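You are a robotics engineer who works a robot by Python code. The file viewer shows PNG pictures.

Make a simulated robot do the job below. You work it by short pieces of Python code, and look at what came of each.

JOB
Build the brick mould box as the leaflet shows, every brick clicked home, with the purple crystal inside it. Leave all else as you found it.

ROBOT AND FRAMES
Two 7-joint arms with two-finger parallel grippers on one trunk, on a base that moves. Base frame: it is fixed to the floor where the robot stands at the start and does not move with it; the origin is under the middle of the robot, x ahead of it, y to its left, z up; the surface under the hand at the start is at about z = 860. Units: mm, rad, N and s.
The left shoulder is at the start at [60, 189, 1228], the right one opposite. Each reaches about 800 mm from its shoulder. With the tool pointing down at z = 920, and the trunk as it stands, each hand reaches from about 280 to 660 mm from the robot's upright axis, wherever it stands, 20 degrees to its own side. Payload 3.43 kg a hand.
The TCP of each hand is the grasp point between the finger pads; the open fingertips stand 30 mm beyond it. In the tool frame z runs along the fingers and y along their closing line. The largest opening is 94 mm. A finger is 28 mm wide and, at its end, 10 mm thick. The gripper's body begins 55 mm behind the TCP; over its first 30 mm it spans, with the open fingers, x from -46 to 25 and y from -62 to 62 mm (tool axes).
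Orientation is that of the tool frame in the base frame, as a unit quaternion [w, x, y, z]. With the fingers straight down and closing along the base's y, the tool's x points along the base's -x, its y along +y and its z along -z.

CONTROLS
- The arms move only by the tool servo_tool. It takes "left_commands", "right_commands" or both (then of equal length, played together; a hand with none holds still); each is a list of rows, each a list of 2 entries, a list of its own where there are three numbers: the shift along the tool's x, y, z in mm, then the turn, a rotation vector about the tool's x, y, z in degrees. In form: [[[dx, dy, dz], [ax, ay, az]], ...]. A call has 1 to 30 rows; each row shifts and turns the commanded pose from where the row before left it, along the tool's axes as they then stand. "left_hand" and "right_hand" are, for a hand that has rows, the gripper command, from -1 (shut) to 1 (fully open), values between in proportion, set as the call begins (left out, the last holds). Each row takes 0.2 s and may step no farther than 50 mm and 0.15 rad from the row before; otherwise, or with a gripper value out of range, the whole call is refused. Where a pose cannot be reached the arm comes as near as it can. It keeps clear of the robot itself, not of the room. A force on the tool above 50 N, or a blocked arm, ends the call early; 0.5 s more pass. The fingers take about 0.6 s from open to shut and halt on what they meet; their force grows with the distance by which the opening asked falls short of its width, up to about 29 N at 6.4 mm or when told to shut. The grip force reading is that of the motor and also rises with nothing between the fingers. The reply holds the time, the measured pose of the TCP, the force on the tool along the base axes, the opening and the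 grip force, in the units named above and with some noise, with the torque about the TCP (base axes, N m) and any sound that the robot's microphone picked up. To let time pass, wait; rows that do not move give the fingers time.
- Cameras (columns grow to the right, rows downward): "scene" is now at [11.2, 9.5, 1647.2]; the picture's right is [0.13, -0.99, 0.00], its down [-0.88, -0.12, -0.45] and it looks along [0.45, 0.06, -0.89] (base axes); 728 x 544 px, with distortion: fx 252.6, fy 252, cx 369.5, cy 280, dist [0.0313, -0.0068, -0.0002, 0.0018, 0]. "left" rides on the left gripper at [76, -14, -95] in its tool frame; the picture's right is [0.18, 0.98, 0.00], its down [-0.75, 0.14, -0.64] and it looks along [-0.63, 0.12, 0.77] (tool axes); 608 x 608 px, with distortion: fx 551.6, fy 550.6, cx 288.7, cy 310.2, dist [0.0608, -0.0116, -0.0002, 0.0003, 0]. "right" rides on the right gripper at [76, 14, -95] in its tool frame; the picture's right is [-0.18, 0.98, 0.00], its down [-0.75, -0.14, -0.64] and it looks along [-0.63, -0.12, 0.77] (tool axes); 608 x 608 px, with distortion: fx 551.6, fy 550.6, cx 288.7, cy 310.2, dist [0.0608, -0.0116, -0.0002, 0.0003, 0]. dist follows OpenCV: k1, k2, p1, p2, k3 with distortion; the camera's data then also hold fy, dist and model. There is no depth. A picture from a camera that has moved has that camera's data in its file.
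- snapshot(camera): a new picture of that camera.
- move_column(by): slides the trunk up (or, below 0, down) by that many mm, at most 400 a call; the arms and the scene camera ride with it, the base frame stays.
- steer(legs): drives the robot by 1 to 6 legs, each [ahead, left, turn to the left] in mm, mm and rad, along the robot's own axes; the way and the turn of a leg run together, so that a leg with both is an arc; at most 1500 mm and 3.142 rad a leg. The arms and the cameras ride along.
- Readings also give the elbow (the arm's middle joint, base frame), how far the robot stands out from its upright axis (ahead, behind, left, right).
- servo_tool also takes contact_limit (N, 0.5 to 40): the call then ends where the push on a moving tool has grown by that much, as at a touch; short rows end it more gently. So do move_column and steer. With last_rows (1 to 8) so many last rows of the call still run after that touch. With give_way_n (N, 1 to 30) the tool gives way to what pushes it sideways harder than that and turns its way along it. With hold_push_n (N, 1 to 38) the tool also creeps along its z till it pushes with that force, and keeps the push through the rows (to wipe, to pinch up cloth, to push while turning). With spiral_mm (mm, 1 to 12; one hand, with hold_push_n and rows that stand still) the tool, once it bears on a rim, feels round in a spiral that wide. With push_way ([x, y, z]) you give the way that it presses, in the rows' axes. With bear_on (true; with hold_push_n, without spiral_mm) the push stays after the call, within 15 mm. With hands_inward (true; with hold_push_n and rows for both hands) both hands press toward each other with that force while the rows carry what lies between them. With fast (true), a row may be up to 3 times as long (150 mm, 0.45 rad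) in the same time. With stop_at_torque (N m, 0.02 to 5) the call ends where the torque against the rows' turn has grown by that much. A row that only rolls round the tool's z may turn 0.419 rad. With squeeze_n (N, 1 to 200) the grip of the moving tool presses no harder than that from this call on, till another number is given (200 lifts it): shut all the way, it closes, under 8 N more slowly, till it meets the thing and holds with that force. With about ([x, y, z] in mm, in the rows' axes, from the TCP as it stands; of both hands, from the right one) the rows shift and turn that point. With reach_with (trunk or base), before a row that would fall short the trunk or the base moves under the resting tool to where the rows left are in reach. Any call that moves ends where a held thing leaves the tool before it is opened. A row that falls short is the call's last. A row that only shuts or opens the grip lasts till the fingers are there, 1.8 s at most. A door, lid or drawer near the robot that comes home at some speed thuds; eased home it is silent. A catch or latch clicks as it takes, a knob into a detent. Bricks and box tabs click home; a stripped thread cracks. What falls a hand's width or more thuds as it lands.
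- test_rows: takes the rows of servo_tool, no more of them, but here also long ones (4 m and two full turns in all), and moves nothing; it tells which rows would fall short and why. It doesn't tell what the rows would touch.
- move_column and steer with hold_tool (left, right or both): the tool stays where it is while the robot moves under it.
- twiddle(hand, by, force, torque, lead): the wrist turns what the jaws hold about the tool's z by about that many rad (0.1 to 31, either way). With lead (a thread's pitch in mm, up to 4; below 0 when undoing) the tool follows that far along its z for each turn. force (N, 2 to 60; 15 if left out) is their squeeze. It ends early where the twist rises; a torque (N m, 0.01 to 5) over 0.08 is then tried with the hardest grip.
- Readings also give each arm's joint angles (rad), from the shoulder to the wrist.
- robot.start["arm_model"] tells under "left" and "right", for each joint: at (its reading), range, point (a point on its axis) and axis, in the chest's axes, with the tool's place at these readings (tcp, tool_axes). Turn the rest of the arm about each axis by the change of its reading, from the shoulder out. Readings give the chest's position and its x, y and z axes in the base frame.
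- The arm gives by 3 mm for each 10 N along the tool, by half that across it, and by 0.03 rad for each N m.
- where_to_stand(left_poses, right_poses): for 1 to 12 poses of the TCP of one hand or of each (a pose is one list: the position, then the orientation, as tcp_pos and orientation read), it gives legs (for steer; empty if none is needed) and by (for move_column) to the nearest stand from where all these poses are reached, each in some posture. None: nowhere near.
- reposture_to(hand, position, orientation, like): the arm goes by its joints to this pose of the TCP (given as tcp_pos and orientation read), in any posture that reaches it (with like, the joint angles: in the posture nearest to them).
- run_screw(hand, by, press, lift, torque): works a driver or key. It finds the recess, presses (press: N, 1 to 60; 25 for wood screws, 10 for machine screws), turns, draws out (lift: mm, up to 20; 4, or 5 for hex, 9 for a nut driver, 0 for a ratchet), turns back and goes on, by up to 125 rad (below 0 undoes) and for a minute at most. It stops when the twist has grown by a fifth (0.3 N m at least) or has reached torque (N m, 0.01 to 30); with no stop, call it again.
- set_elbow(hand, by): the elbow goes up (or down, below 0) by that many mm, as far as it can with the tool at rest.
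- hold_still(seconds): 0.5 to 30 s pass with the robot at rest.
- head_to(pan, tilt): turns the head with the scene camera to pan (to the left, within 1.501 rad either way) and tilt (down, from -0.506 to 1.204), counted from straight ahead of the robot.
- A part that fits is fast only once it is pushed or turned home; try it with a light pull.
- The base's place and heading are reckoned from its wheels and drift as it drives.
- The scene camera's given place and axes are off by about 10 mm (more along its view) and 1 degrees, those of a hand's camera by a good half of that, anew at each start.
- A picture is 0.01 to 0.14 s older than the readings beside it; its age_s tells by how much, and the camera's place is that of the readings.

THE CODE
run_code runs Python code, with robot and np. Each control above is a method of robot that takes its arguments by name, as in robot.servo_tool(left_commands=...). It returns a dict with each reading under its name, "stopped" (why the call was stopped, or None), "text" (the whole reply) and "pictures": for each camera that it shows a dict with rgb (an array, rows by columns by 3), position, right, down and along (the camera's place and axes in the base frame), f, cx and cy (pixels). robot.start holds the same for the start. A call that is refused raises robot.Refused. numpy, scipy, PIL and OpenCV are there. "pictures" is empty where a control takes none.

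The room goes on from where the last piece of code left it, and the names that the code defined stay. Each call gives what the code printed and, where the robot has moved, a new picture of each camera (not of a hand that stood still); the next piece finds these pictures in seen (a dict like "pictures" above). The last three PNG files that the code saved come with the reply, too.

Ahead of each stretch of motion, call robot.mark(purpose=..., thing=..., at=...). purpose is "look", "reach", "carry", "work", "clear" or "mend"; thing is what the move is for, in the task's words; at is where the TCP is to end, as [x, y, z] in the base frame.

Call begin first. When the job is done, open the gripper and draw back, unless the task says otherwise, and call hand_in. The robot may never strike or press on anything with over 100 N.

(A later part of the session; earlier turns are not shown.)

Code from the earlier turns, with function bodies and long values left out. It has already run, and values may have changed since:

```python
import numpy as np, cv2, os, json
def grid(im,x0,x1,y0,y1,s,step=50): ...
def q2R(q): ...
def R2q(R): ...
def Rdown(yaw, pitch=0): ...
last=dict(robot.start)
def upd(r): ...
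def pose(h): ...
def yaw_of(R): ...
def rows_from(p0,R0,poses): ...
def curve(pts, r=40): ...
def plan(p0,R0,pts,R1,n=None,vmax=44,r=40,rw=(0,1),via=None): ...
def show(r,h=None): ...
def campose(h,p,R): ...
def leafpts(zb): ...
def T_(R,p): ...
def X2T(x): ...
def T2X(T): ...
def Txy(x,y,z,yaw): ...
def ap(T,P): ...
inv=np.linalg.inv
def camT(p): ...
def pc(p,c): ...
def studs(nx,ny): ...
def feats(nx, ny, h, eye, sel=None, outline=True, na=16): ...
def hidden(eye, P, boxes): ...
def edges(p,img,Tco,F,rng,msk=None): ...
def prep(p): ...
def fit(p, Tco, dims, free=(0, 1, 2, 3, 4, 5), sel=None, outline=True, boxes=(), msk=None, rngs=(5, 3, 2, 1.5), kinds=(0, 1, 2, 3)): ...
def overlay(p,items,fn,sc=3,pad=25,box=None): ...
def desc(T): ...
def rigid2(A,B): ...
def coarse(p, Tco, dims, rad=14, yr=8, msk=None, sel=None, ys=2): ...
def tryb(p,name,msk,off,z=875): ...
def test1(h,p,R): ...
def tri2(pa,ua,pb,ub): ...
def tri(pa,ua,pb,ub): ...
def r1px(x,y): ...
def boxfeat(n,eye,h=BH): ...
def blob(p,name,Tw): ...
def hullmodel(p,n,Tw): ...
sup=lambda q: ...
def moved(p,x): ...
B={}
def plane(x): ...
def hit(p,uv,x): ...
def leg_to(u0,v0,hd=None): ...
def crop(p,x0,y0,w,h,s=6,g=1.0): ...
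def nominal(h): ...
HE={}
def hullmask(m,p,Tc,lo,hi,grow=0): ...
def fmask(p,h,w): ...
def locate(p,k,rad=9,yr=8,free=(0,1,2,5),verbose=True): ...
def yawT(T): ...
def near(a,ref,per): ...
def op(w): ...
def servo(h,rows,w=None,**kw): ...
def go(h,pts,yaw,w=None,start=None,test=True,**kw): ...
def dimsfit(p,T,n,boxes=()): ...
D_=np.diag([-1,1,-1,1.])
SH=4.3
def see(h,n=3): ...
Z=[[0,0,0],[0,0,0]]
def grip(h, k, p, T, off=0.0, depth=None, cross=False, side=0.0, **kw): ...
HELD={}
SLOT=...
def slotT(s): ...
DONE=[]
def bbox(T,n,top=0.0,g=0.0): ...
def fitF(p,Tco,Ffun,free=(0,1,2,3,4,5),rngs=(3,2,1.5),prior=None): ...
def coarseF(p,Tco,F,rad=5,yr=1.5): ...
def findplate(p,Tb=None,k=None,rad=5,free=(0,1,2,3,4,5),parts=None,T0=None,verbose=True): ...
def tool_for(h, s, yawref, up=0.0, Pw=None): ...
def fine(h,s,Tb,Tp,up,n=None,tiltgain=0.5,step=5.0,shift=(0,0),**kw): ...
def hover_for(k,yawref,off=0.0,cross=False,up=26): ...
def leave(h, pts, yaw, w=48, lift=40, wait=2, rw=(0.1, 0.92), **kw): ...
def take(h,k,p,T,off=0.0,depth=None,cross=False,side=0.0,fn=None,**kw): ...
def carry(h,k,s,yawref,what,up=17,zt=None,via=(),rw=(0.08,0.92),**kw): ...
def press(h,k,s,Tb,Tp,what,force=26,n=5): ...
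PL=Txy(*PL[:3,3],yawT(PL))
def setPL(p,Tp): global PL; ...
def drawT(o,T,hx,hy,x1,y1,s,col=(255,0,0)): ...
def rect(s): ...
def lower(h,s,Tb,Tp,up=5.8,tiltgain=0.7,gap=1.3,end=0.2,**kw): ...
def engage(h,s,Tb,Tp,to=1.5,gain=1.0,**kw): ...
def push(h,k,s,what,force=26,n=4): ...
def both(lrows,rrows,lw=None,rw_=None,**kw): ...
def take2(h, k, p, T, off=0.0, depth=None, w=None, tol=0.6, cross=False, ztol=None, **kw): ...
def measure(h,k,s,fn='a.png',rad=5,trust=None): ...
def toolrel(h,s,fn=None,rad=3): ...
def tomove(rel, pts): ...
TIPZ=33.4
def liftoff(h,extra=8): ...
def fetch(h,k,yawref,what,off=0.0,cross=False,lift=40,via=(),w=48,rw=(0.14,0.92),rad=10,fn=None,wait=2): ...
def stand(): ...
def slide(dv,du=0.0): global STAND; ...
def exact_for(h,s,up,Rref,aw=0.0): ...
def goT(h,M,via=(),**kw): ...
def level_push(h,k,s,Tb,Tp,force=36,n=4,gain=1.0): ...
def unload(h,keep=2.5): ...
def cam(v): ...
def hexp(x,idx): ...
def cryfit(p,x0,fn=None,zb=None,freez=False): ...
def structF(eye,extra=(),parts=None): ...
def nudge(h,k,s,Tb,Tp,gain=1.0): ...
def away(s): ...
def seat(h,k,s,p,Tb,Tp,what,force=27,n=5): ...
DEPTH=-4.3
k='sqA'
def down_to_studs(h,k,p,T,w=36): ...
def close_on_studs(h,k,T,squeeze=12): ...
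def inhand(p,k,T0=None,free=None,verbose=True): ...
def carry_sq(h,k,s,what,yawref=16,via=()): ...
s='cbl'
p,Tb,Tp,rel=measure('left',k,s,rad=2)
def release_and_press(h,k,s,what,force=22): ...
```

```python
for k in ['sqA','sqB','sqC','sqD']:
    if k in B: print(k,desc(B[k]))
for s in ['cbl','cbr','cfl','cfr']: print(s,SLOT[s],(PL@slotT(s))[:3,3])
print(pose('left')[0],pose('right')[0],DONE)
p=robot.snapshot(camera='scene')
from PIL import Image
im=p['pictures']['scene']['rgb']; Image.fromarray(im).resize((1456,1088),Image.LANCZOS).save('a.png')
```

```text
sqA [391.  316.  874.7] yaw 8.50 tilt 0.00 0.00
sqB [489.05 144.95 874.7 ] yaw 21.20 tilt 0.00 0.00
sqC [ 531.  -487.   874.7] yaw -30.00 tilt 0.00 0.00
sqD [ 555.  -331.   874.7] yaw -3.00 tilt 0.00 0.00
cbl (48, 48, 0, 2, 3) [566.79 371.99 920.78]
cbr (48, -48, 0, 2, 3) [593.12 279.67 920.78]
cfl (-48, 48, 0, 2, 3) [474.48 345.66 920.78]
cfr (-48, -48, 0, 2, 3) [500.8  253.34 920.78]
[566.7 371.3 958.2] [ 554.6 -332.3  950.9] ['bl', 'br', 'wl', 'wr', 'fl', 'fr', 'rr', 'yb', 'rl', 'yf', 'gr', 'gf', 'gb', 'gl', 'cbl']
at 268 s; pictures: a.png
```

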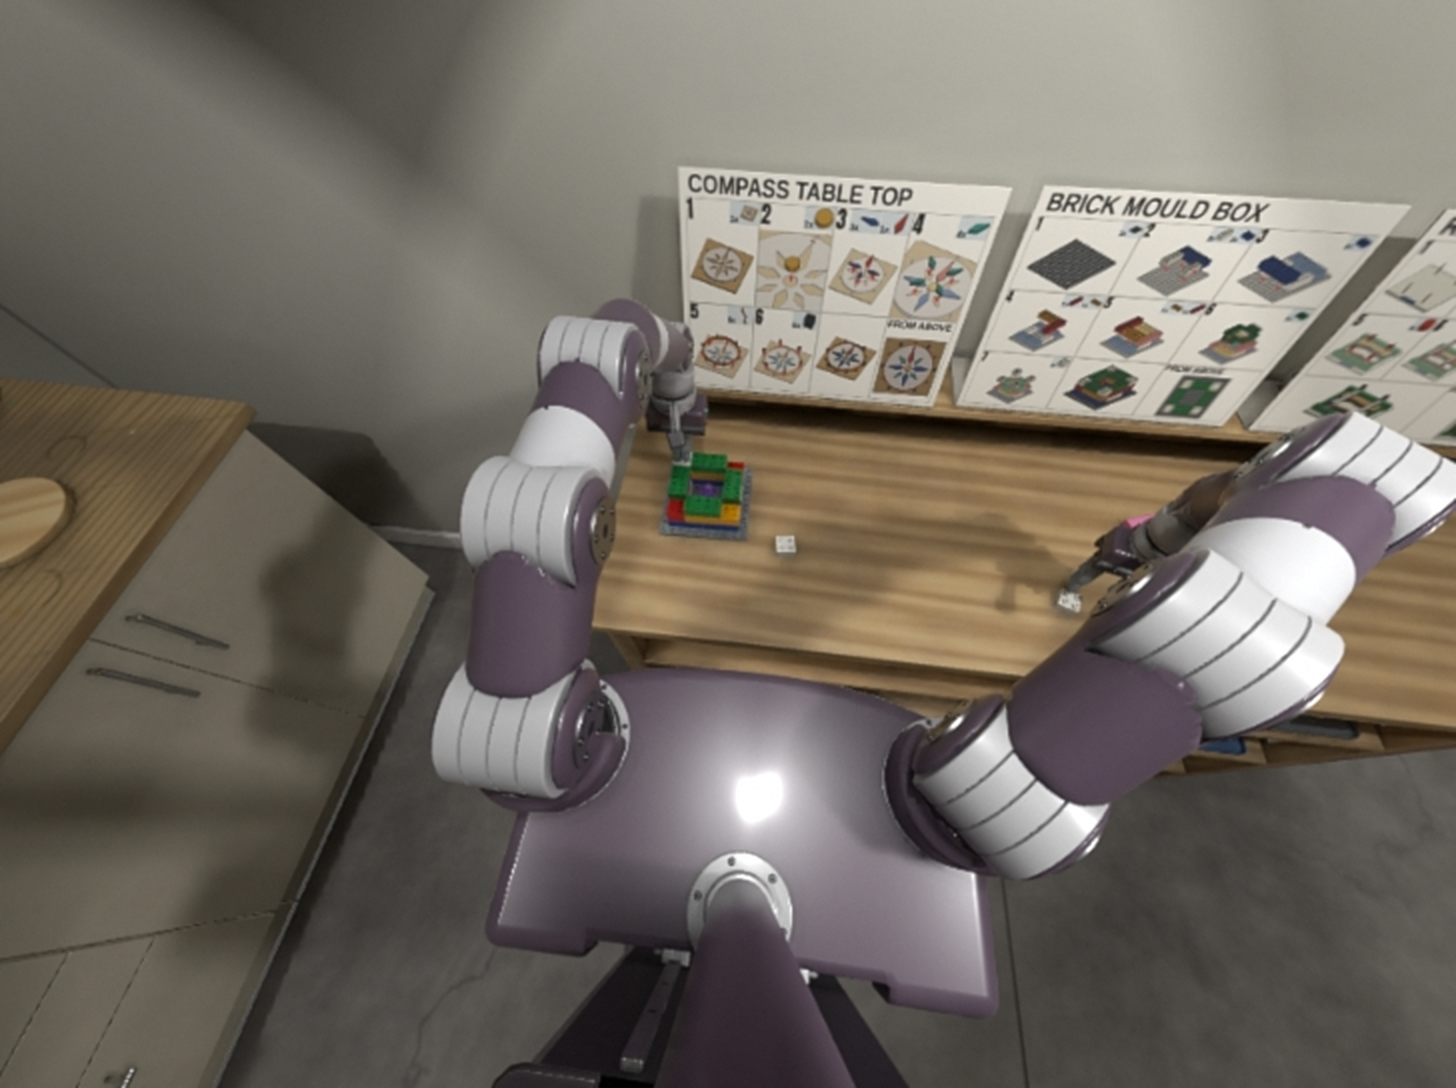

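```python
h='left';k='sqB';what='white 2x2 brick'
robot.mark(purpose='clear',thing='white 2x2 corner brick',at=[566.7,371.3,975])
liftoff(h)
p,T=fetch(h,k,21,what,off=1,lift=14,wait=0,w=42,rad=9,fn='a.png')
```

```text
stopped: None | t 268.6
left [563.3 372.6 965.2] yaw 15.63 z [-0. -0. -1.] F [0.5, -0.5, 0.2] T [0.01, -0.01, 0.0] w 5.9 g 0.0 q [-0.026, 0.974, 0.347, 0.981, 0.003, 0.841, 0.051]
{"left joints allow a turn about the tool's z of": [2.967, -2.967]}
stopped: None | t 270.9
left [490.2 144.9 930. ] yaw 21.43 z [-0.  0. -1.] F [0.0, 0.3, 0.5] T [0.03, 0.01, 0.0] w 42.0 g 0.2 q [-0.504, 0.782, 0.545, 1.257, 0.002, 0.559, 0.63]
{"left joints allow a turn about the tool's z of": [3.491, -2.269]}
sqB [ 0.15 -0.5   1.5   2.  ] [487.37 145.99 875.51] yaw 22.02 tilt 0.00 0.00 med 0.24 inl 0.87 [ 0.07 -0.23]
at 271 s; pictures: scene, left, a.png
```

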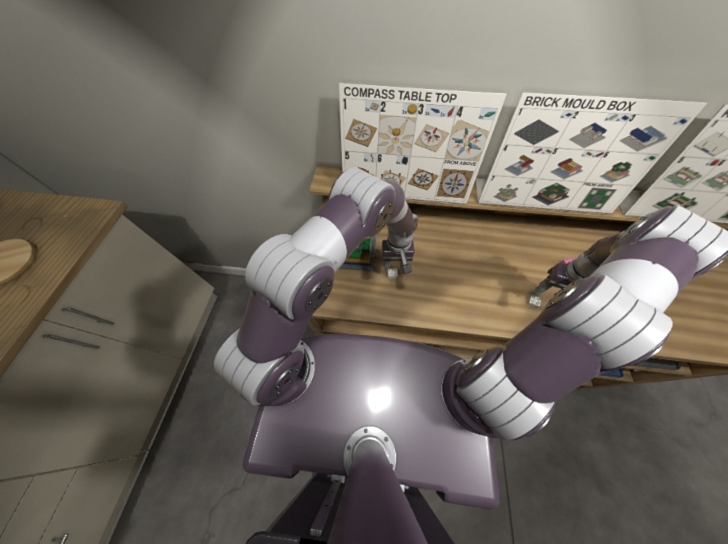

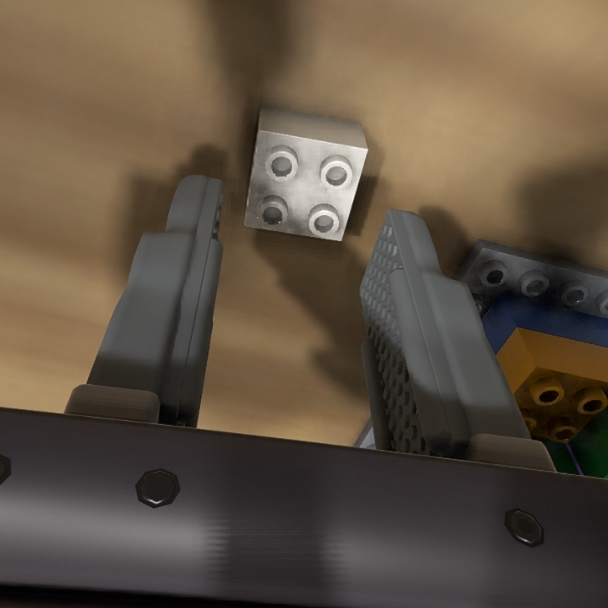

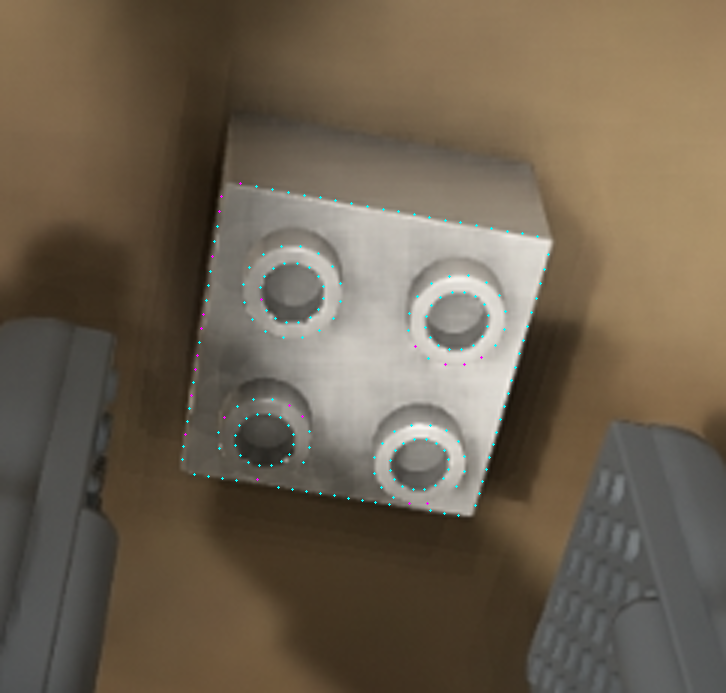

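```python
p,T,i=down_to_studs(h,k,p,T)
pp=close_on_studs(h,k,T)
print(pp is None, last[h+'_width'])
```

```text
stopped: None | t 272.4
left [488.2 145.2 911. ] yaw 21.90 z [-0.   -0.01 -1.  ] F [-0.7, -0.2, -0.6] T [0.0, -0.04, 0.0] w 36.1 g 0.1 q [-0.501, 0.822, 0.559, 1.239, 0.014, 0.52, 0.625]
{"left joints allow a turn about the tool's z of": [3.491, -2.269]}
in hand sqB [  0.16   0.31 -35.08] yaw 0.04 tilt 0.00 0.00 med 0.20 inl 0.80 N 182
stopped: None | t 272.9
left [484.9 144.3 909.5] yaw 21.90 z [-0.   -0.01 -1.  ] F [0.1, -0.3, -0.2] T [-0.02, 0.01, 0.02] w 36.1 g 0.1 q [-0.504, 0.822, 0.56, 1.241, 0.014, 0.517, 0.627]
{"left joints allow a turn about the tool's z of": [3.491, -2.269]}
in hand sqB [  1.31   0.34 -33.83] yaw -0.06 tilt 0.00 0.00 med 0.25 inl 0.79 N 179
stopped: None | t 273.9
left [484.5 144.7 909.7] yaw 21.68 z [ 0. -0. -1.] F [0.0, -0.4, 0.5] T [0.01, 0.01, 0.0] w 25.1 g 11.5 q [-0.504, 0.82, 0.562, 1.243, 0.003, 0.515, 0.637]
{'left_mean force': [0.16, 0.02, -0.08], 'right_mean force': [0.22, 0.09, -0.02], "left joints allow a turn about the tool's z of": [3.491, -2.269]}
in hand sqB [  2.1    0.24 -34.45] yaw -0.22 tilt 0.00 -0.00 med 0.21 inl 0.48 N 112
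False 25.1
at 274 s; pictures: scene, left, a.png
```

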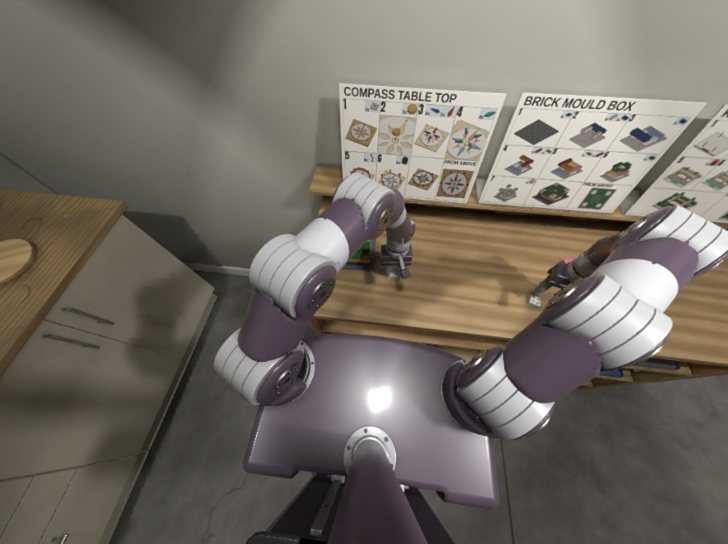

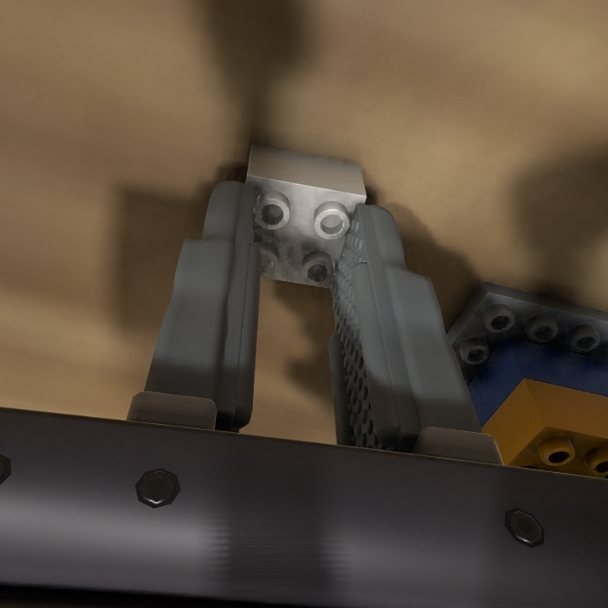

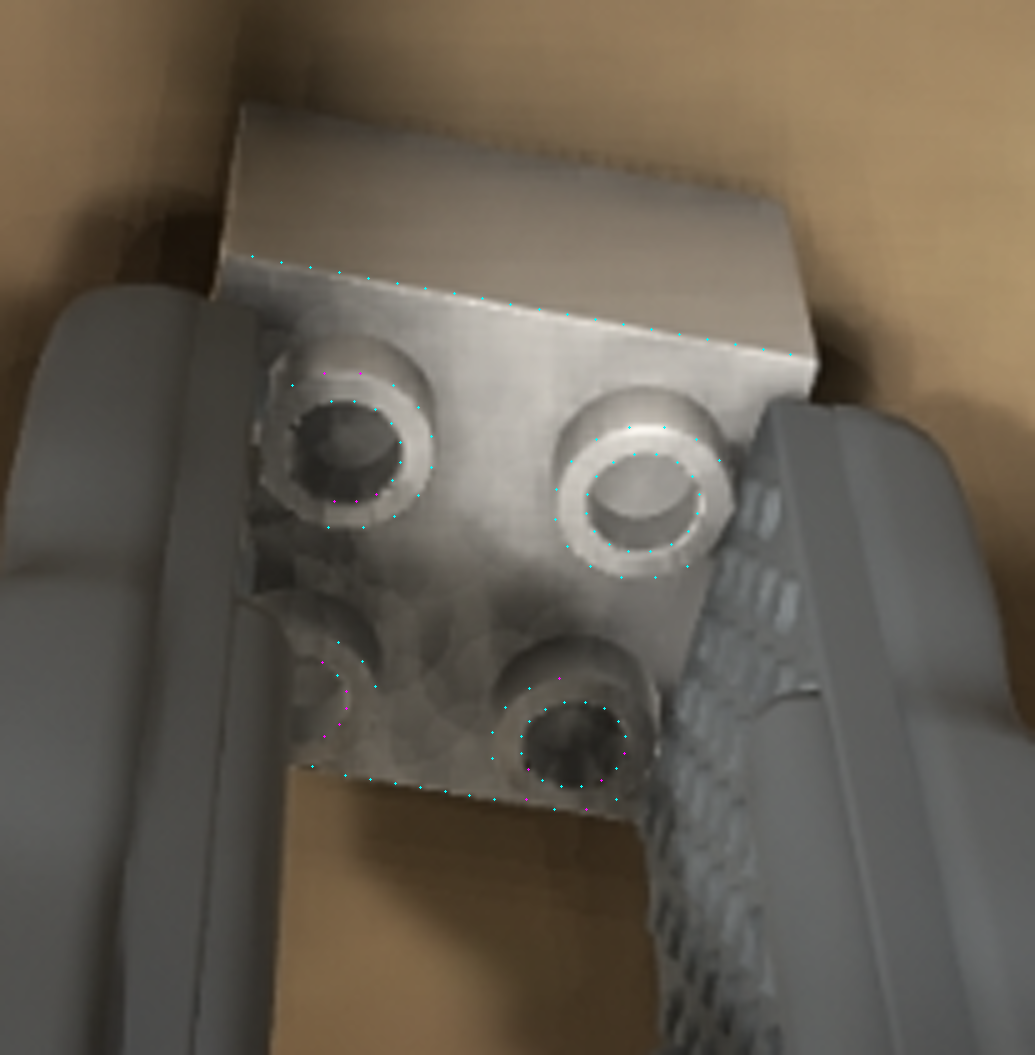

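```python
s='cbr'
p,Tb,Tp,rel=carry_sq(h,k,s,what,yawref=16)
```

```text
stopped: None | t 274.7
left [485.9 145.7 922.3] yaw 21.68 z [ 0. -0. -1.] F [-0.2, 0.1, -0.5] T [-0.04, 0.01, -0.02] w 25.1 g 11.5 q [-0.506, 0.789, 0.559, 1.262, 0.003, 0.529, 0.639]
{"left joints allow a turn about the tool's z of": [3.491, -2.269]}
in hand sqB [  2.15   0.22 -34.58] yaw -0.24 tilt 0.00 -0.00 med 0.25 inl 0.45 N 110
stopped: None | t 276.9
left [592.7 278.5 982.4] yaw 16.33 z [ 0. -0. -1.] F [0.1, -0.5, -0.7] T [-0.01, -0.01, 0.01] w 25.1 g 11.6 q [-0.211, 1.009, 0.291, 0.915, 0.002, 0.923, 0.25]
{"left joints allow a turn about the tool's z of": [3.142, -2.618]}
in hand sqB [  2.18   0.29 -34.66] yaw -0.23 tilt 0.00 -0.00 med 0.21 inl 0.52 N 116
plate [ 0.19 -0.5   1.5   0.75] [532.94 314.64 862.9 ] yaw 16.25 tilt 0.22 -0.08 med 0.18 inl 0.95 N 611
brick from its seat (slot axes): [ 1.09 -3.36 27.56] yaw -0.14 tilt -0.32 -0.05
at 277 s; pictures: scene, left, a.png
```

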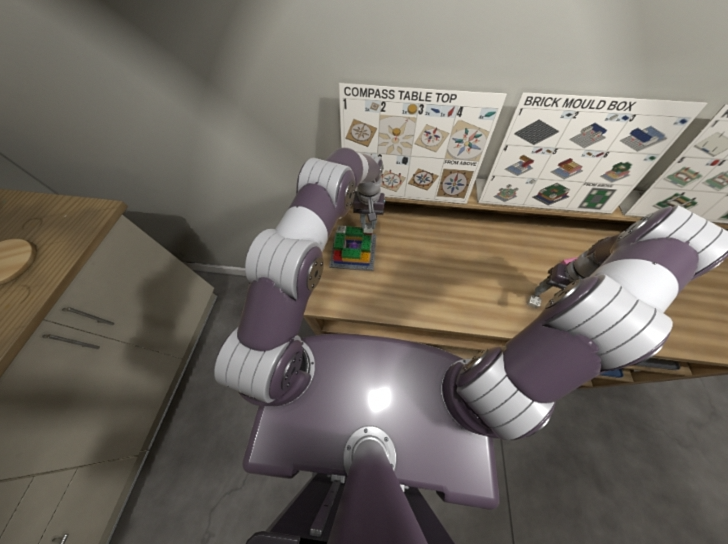

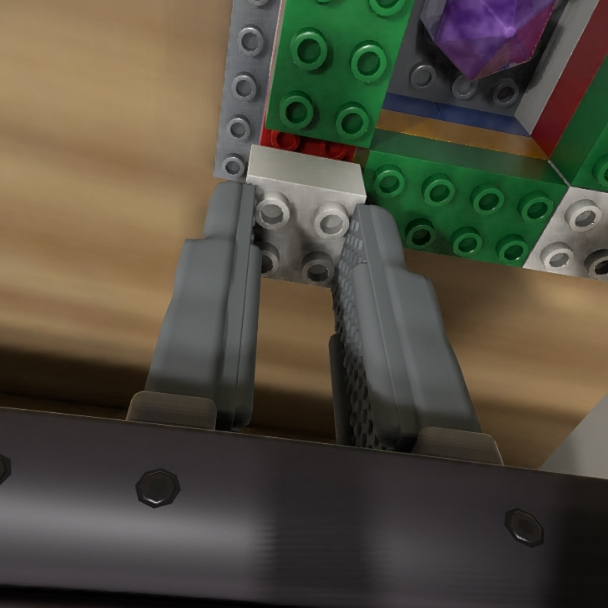

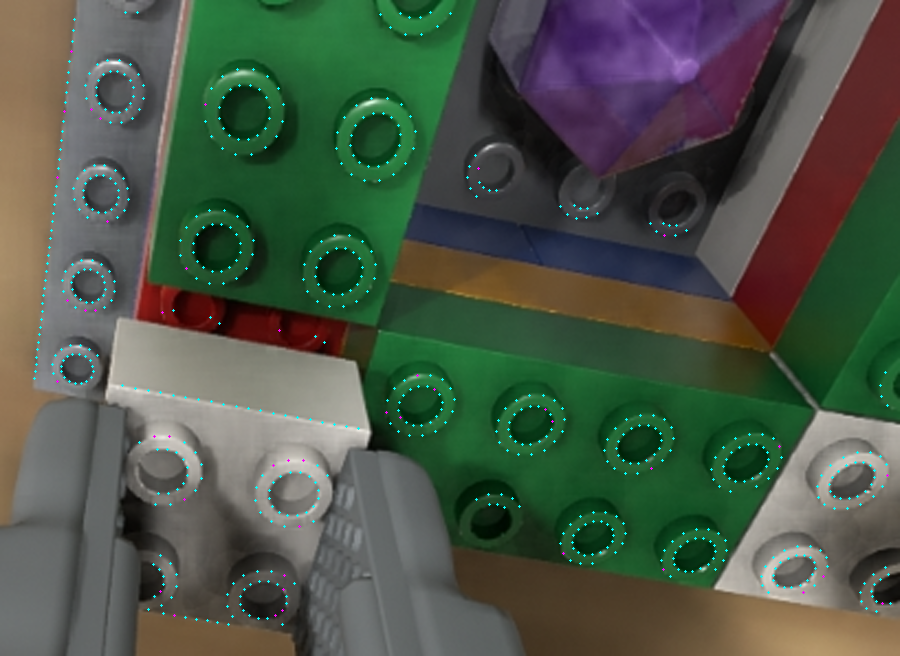

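```python
setPL(p,Tp); r=lower(h,s,Tb,Tp,up=7.5,tiltgain=0.5,gap=1.4,end=0.7,contact_limit=3); p,Tb,Tp,rel=measure(h,k,s,rad=3)
```

```text
stopped: None | t 278.5
left [592.9 281.1 963.4] yaw 16.33 z [ 0. -0. -1.] F [0.7, -0.2, -0.9] T [-0.01, -0.01, 0.0] w 25.1 g 11.3 q [-0.206, 1.049, 0.298, 0.897, 0.002, 0.894, 0.243]
{"left joints allow a turn about the tool's z of": [3.142, -2.618]}
in hand sqB [  2.36   0.33 -34.95] yaw -0.08 tilt 0.00 0.00 med 0.26 inl 0.52 N 115
plate [ 0.2  1.  -0.5  0. ] [533.59 314.46 863.26] yaw 16.24 tilt 0.27 -0.04 med 0.18 inl 0.95 N 527
brick from its seat (slot axes): [ 1.46 -0.49  8.3 ] yaw -0.13 tilt -0.37 -0.09
at 278 s; pictures: scene, left, a.png
```

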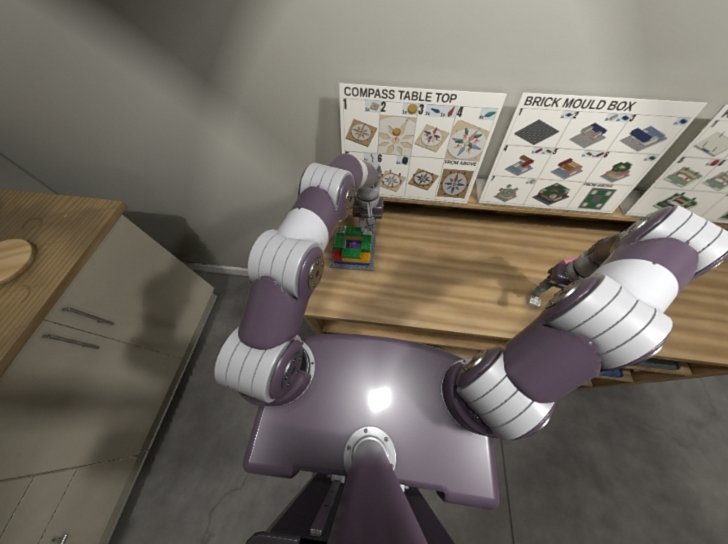

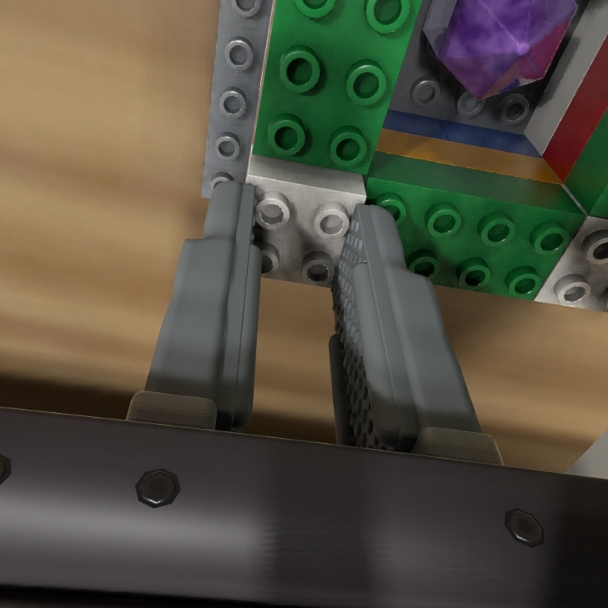

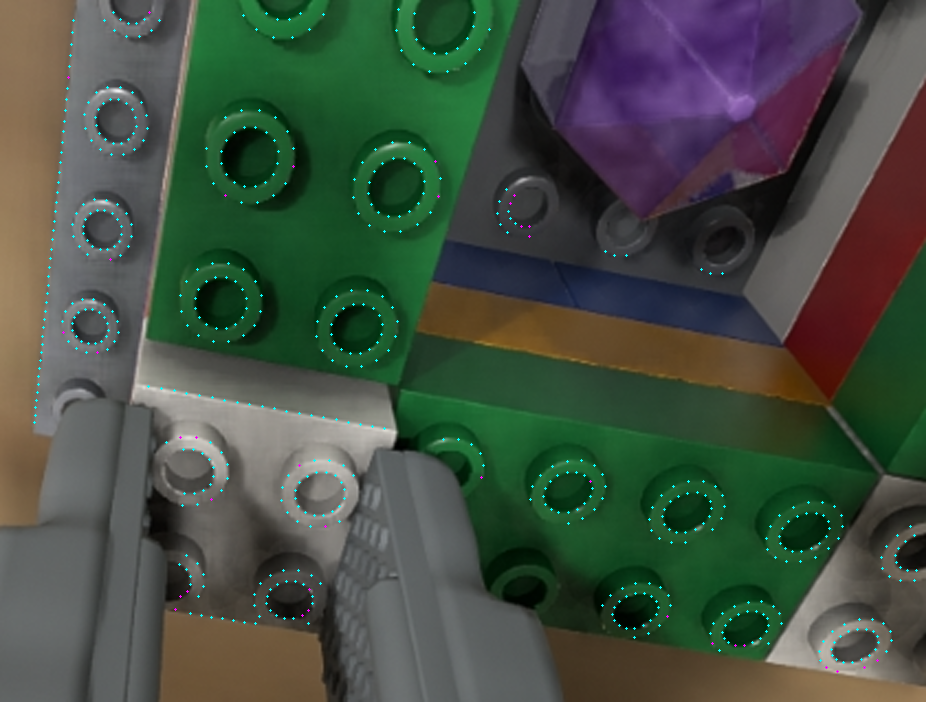

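```python
r=engage(h,s,Tb,Tp,to=2.6,gain=1.0); p,Tb,Tp,rel=measure(h,k,s,rad=2)
```

```text
stopped: None | t 279.6
left [590.5 281.8 959.3] yaw 16.33 z [ 0.  0. -1.] F [-0.4, 1.6, 2.3] T [0.12, 0.07, -0.03] w 25.1 g 11.1 q [-0.208, 1.056, 0.302, 0.895, 0.0, 0.885, 0.246]
{"left joints allow a turn about the tool's z of": [3.142, -2.618]}
in hand sqB [  2.38   0.33 -34.95] yaw -0.06 tilt 0.00 0.00 med 0.23 inl 0.52 N 112
plate [0.19 0.5  1.   0.  ] [532.64 315.4  864.07] yaw 16.27 tilt 0.26 -0.06 med 0.22 inl 0.95 N 522
brick from its seat (slot axes): [ 0.02 -0.29  3.35] yaw -0.16 tilt -0.38 0.04
at 280 s; pictures: scene, left, a.png
```

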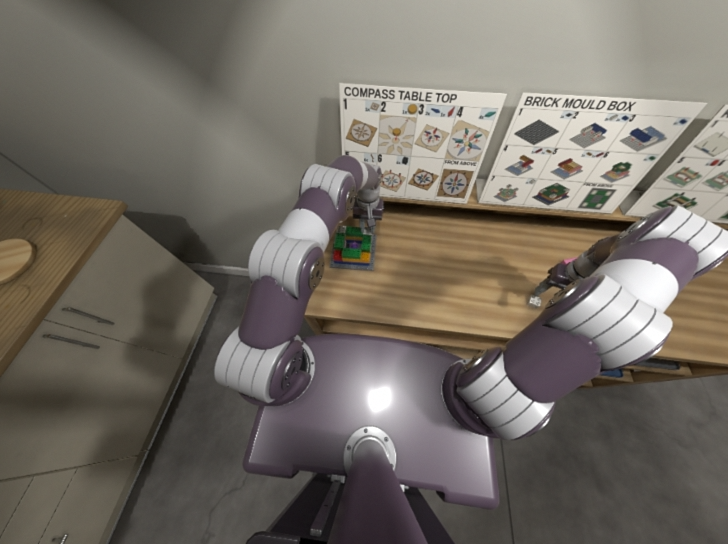

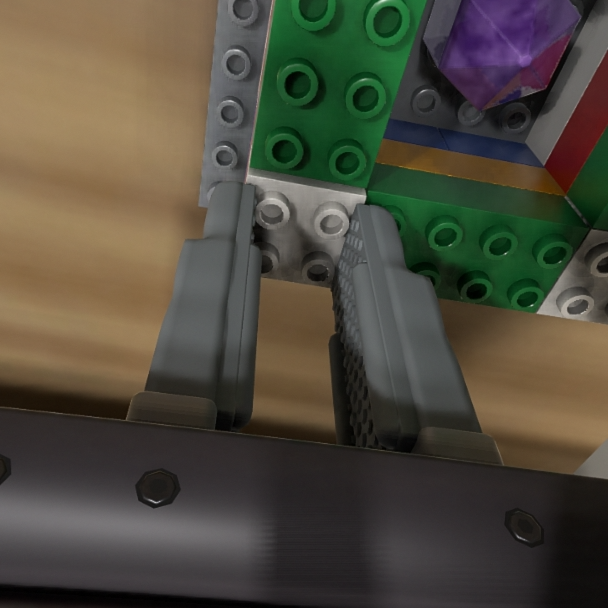

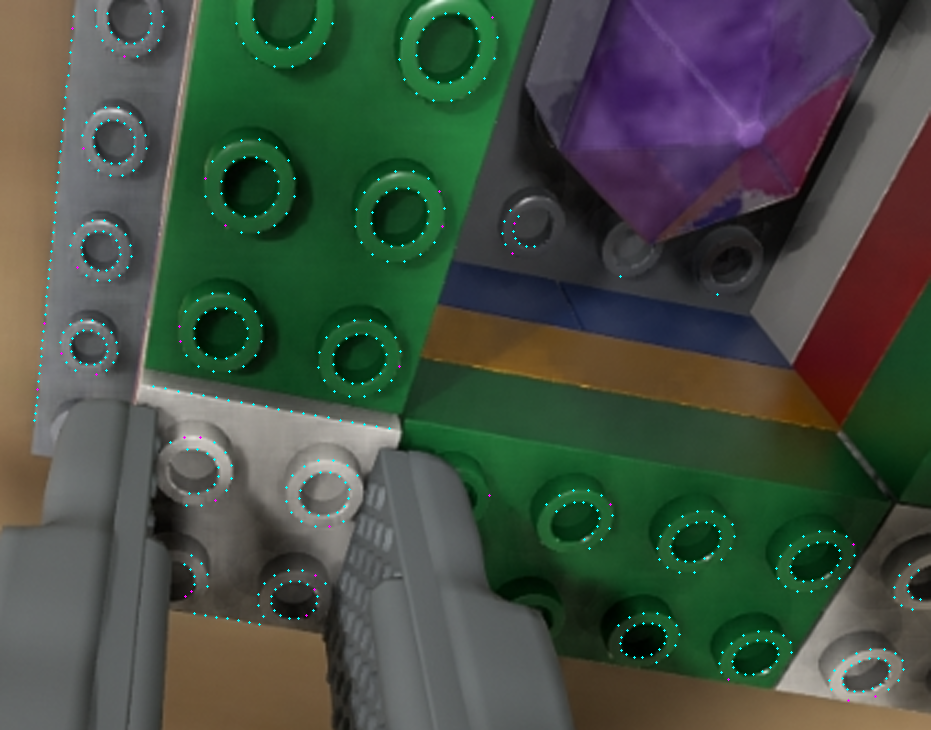

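```python
ok=release_and_press(h,k,s,what); print(ok)
```

```text
stopped: None | t 281.0
left [589.5 279.6 965.4] yaw 16.21 z [ 0.  0. -1.] F [0.8, -0.6, -0.3] T [0.03, 0.04, -0.01] w 31.2 g 0.1 q [-0.209, 1.038, 0.302, 0.908, -0.002, 0.894, 0.248]
{"left joints allow a turn about the tool's z of": [3.142, -2.618]}
in hand sqB [  2.32   0.08 -40.95] yaw -0.20 tilt 0.00 -0.00 med 0.23 inl 0.77 N 164
plate [ 0.19 -1.   -1.    0.  ] [532.1  313.31 863.53] yaw 15.96 tilt 0.29 -0.13 med 0.21 inl 0.96 N 514
free brick from its seat [-0.07 -0.24  3.46] yaw 0.05 tilt -0.29 0.13
tool [-2.6  -0.43 44.39]
stopped: None | t 281.6
left [591.4 280.  965.3] yaw 16.21 z [-0.  0. -1.] F [-0.2, -0.1, -0.7] T [-0.01, -0.01, -0.01] w 6.0 g 0.1 q [-0.209, 1.044, 0.297, 0.899, -0.002, 0.901, 0.248]
{'left_mean force': [0.09, -0.03, 0.04], 'right_mean force': [0.14, -0.07, -0.37], "left joints allow a turn about the tool's z of": [3.142, -2.618]}
stopped: None | t 282.4
left [590.8 280.8 961.4] yaw 16.21 z [-0.  0. -1.] F [1.1, 0.7, 2.0] T [0.01, -0.01, -0.01] w 6.1 g 0.2 q [-0.208, 1.056, 0.297, 0.89, -0.003, 0.897, 0.248]
{"left joints allow a turn about the tool's z of": [3.142, -2.618]}
stopped: None | t 283.4
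left [591.8 279.9 958.3] yaw 16.21 z [-0.  0. -1.] F [-3.4, 1.3, 21.4] T [-0.01, 0.16, -0.02] w 5.9 g 0.0 q [-0.206, 1.084, 0.286, 0.869, -0.002, 0.902, 0.246]
{'left_mean force': [-1.92, 1.29, 13.13], 'right_mean force': [-0.21, -0.13, 0.11], "left joints allow a turn about the tool's z of": [3.142, -2.618], 'heard': 'click'}
plate [ 0.19 -0.5  -1.5  -0.75] [532.29 312.66 863.7 ] yaw 15.96 tilt 0.40 -0.01 med 0.22 inl 0.94 N 587
tool in slot frame [-0.45  0.11 37.32] yaw 0.25 tilt -0.41 0.13
SEATED fingertips over the seat -0.38
True
at 283 s; pictures: scene, left, b.png, a.png
```

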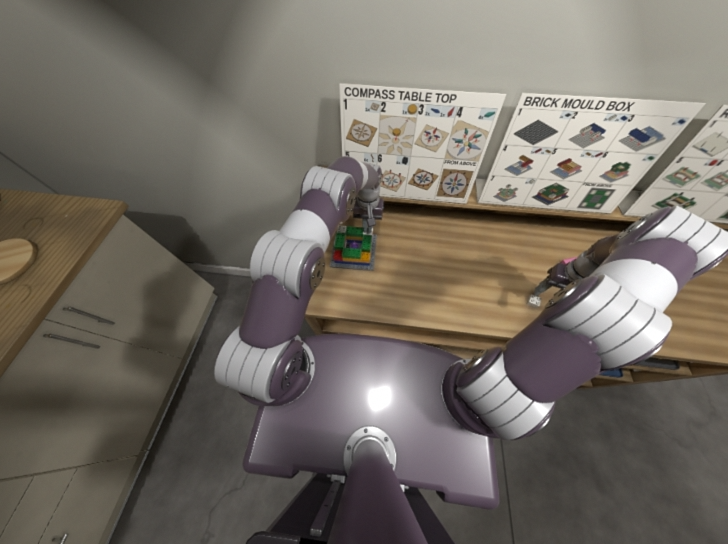

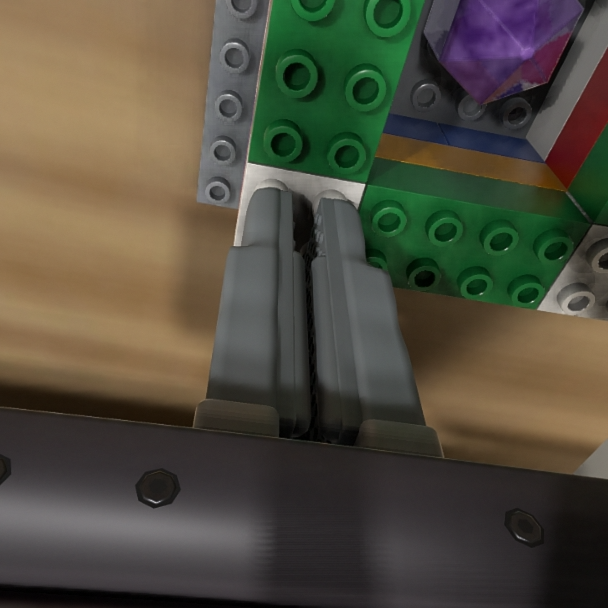

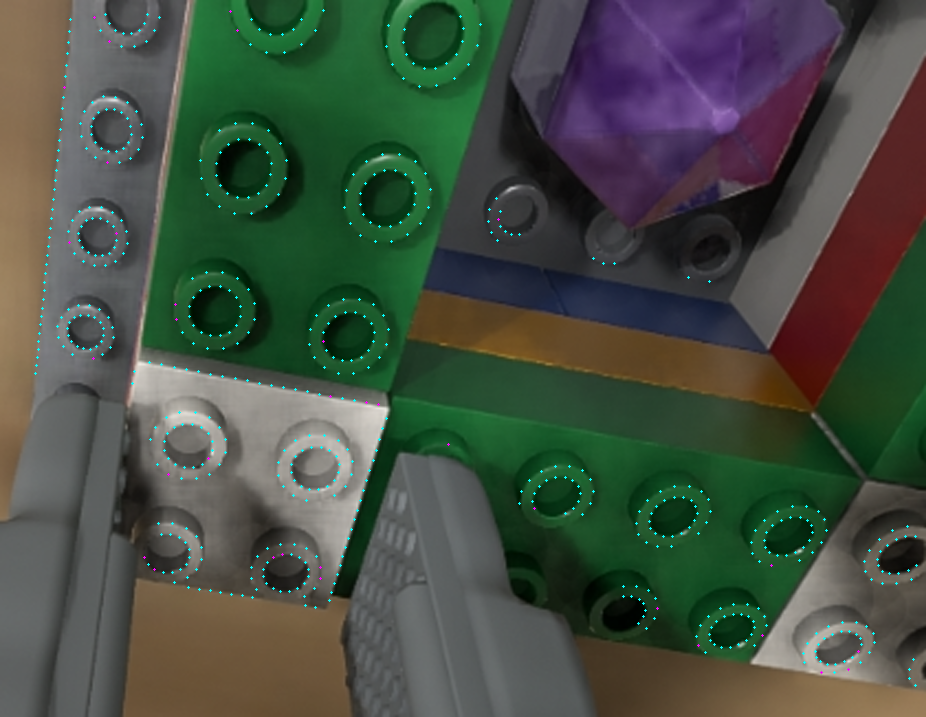

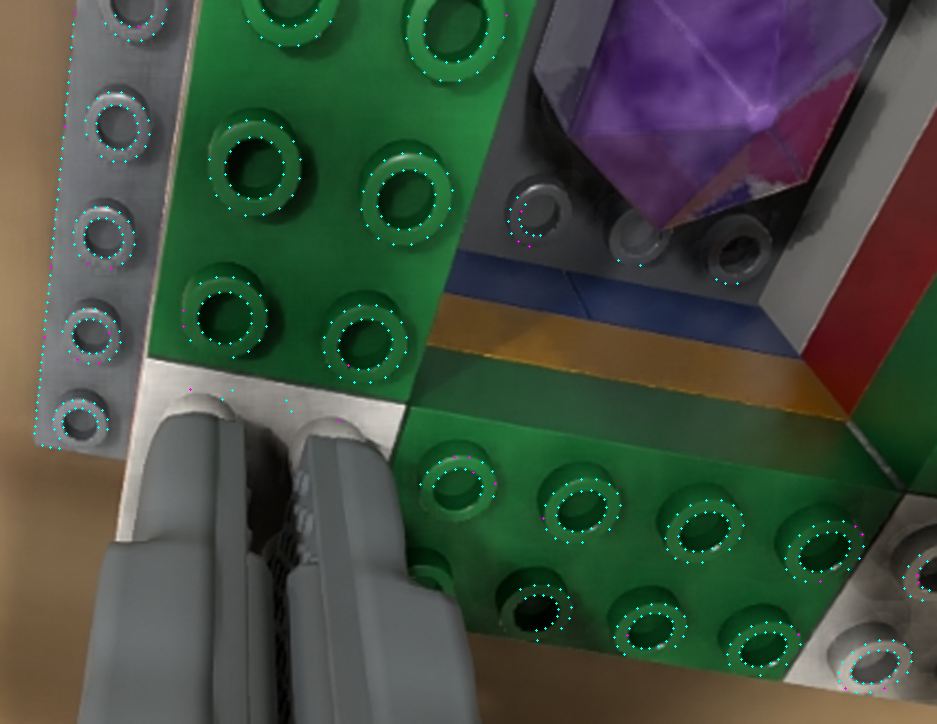

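```python
pr=see('right',4); Tr,ir=locate(pr,'sqD',rad=12,yr=10); overlay(pr,[(Tr,ir)],'a.png',3,pad=80)
for s_ in ['cfr','cfl']:
    c=(PL@slotT(s_))[:3,3]
    for yw in [16,106]:
        for dz in [37,72]:
            print(s_,yw,dz,c, test1('right',c+[0,0,dz],Rdown(yw)))
```

```text
sqD [ 0.15 -1.    4.   -6.  ] [ 553.32 -326.69  875.78] yaw -7.83 tilt 0.00 0.00 med 0.18 inl 0.95 [-0.18 -0.01]
cfr 16 37 [499.34 253.3  921.3 ] right hand would fall short: row 1 (row 1: the arm would meet the other arm; short by 33.0 mm and 0.017 rad; no clear posture reaches the last pose from here; it does with the base 100.0 mm ahead and 0.0 to the left; it does with the tool turned by [0.244, 0.07, 0.0] rad about the base axes; with reach_with the robot looks for a place from which the rows are in reach)
cfr 16 72 [499.34 253.3  921.3 ] right hand would fall short: row 1 (row 1: the arm would meet the other arm; short by 47.0 mm and 0.017 rad; no clear posture reaches the last pose from here; it does with the base 71.0 mm ahead and 71.0 to the left; it does with the tool turned by [0.244, 0.07, 0.0] rad about the base axes; with reach_with the robot looks for a place from which the rows are in reach)
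cfr 106 37 [499.34 253.3  921.3 ] right hand would fall short: row 1 (row 1: the arm would meet the other arm; short by 32.0 mm and 0.105 rad; no clear posture reaches the last pose from here; it does with the base 100.0 mm ahead and 0.0 to the left; it does with the tool turned by [0.07, -0.244, 0.0] rad about the base axes; with reach_with the robot looks for a place from which the rows are in reach)
cfr 106 72 [499.34 253.3  921.3 ] right hand would fall short: row 1 (row 1: the arm would meet the other arm; short by 46.0 mm and 0.157 rad; no clear posture reaches the last pose from here; it does with the base 71.0 mm ahead and 71.0 to the left; it does with the tool turned by [0.244, 0.07, 0.0] rad about the base axes; with reach_with the robot looks for a place from which the rows are in reach)
cfl 16 37 [472.93 345.6  921.3 ] right hand would fall short: row 1 (row 1: the arm would meet the other arm; short by 115.0 mm and 0.052 rad; the last pose is in reach with the trunk moved by 100.0 mm; with reach_with the robot looks for a place from which the rows are in reach)
cfl 16 72 [472.93 345.6  921.3 ] right hand would fall short: row 1 (row 1: the arm would meet the other arm; short by 135.0 mm and 0.07 rad; the last pose is in reach with the trunk moved by 100.0 mm; with reach_with the robot looks for a place from which the rows are in reach)
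cfl 106 37 [472.93 345.6  921.3 ] right hand would fall short: row 1 (row 1: the arm would meet the other arm; short by 115.0 mm and 0.332 rad; the last pose is in reach with the trunk moved by 100.0 mm; with reach_with the robot looks for a place from which the rows are in reach)
cfl 106 72 [472.93 345.6  921.3 ] right hand would fall short: row 1 (row 1: the arm would meet the other arm; short by 135.0 mm and 0.384 rad; the last pose is in reach with the trunk moved by 100.0 mm; with reach_with the robot looks for a place from which the rows are in reach)
at 283 s; pictures: scene, a.png
```

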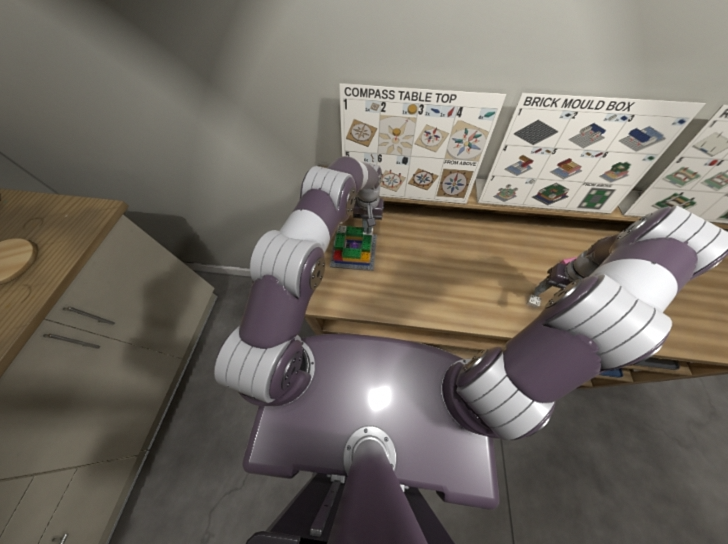

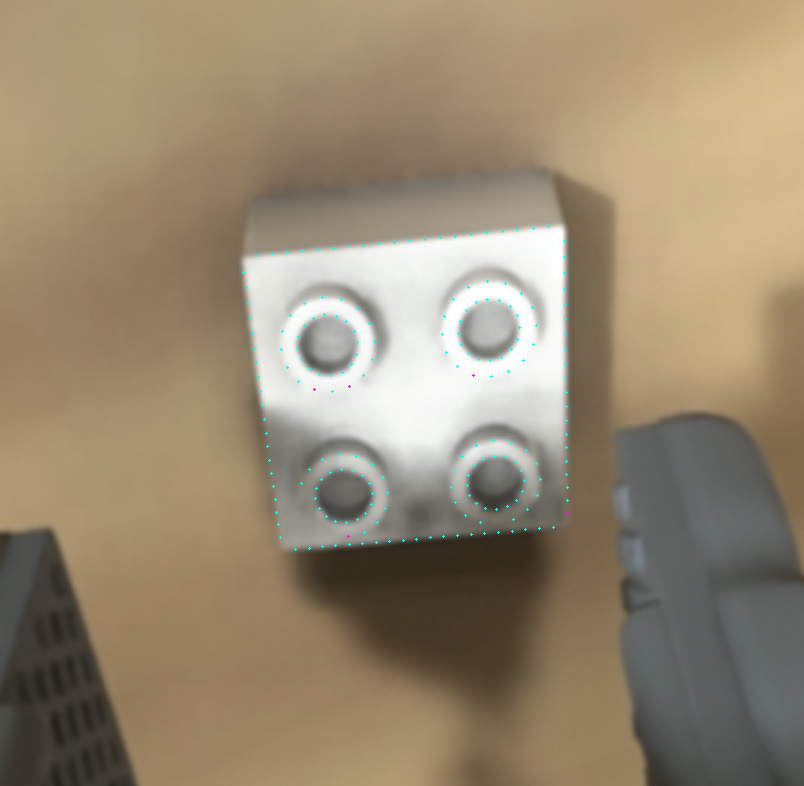

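```python
h='right';k='sqD'
B[k]=pr['Tc']@Tr
Tw=B[k]; yw=near(yawT(Tw),yaw_of(pose(h)[1]),90)
tgt=Tw[:3,3]+[0,0,30-DEPTH]+Rdown(yw).apply([1,0,0])
robot.mark(purpose='clear',thing='white 2x2 corner brick',at=[350,460,1010])
liftoff('left')
robot.mark(purpose='reach',thing=what,at=list(tgt))
p0,R0=pose('left'); lrows=plan(p0,R0,[p0+[0,0,30],[350,460,1010]],Rdown(25),r=25,rw=(0.2,0.9))
p1,R1=pose('right'); rrows=plan(p1,R1,[tgt+[0,0,14],tgt],Rdown(yw),vmax=10,r=8,n=max(6,len(lrows)-2))
print(len(lrows),len(rrows))
r=both(lrows,rrows,lw=70,rw_=36)
HELD[h]=D_@Txy(1,0,-(30-DEPTH),0)
p=see(h,5); T,i=inhand(p,k,free=(0,1,2,5)); overlay(p,[(T,i)],'a.png',5,pad=50)
```

```text
stopped: None | t 284.4
left [592.  280.3 965.8] yaw 16.21 z [-0.  0. -1.] F [-0.2, -0.8, 0.4] T [-0.02, -0.02, -0.01] w 6.0 g 0.1 q [-0.208, 1.044, 0.297, 0.901, -0.002, 0.901, 0.246]
{"left joints allow a turn about the tool's z of": [3.142, -2.618]}
10 8
stopped: None | t 286.9
left [ 348.3  460.7 1009.7] yaw 25.54 z [ 0.01 -0.   -1.  ] F [-0.6, -0.3, -0.1] T [-0.01, 0.0, -0.06] w 70.4 g 0.0 q [0.361, 0.312, 0.667, 1.7, 0.014, 0.459, -0.176]
right [ 551.8 -326.9  909.8] yaw -7.68 z [-0.  0. -1.] F [0.2, 1.1, 0.1] T [0.02, 0.01, 0.01] w 36.7 g 0.0 q [0.747, 0.895, 0.48, 1.199, 0.005, 0.571, -0.374]
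{"left joints allow a turn about the tool's z of": [2.793, -3.142], "right joints allow a turn about the tool's z of": [3.316, -2.618]}
in hand sqD [  0.73  -0.11 -34.67] yaw -0.07 tilt 0.00 0.00 med 0.27 inl 0.83 N 186
at 287 s; pictures: scene, right, left, a.png
```

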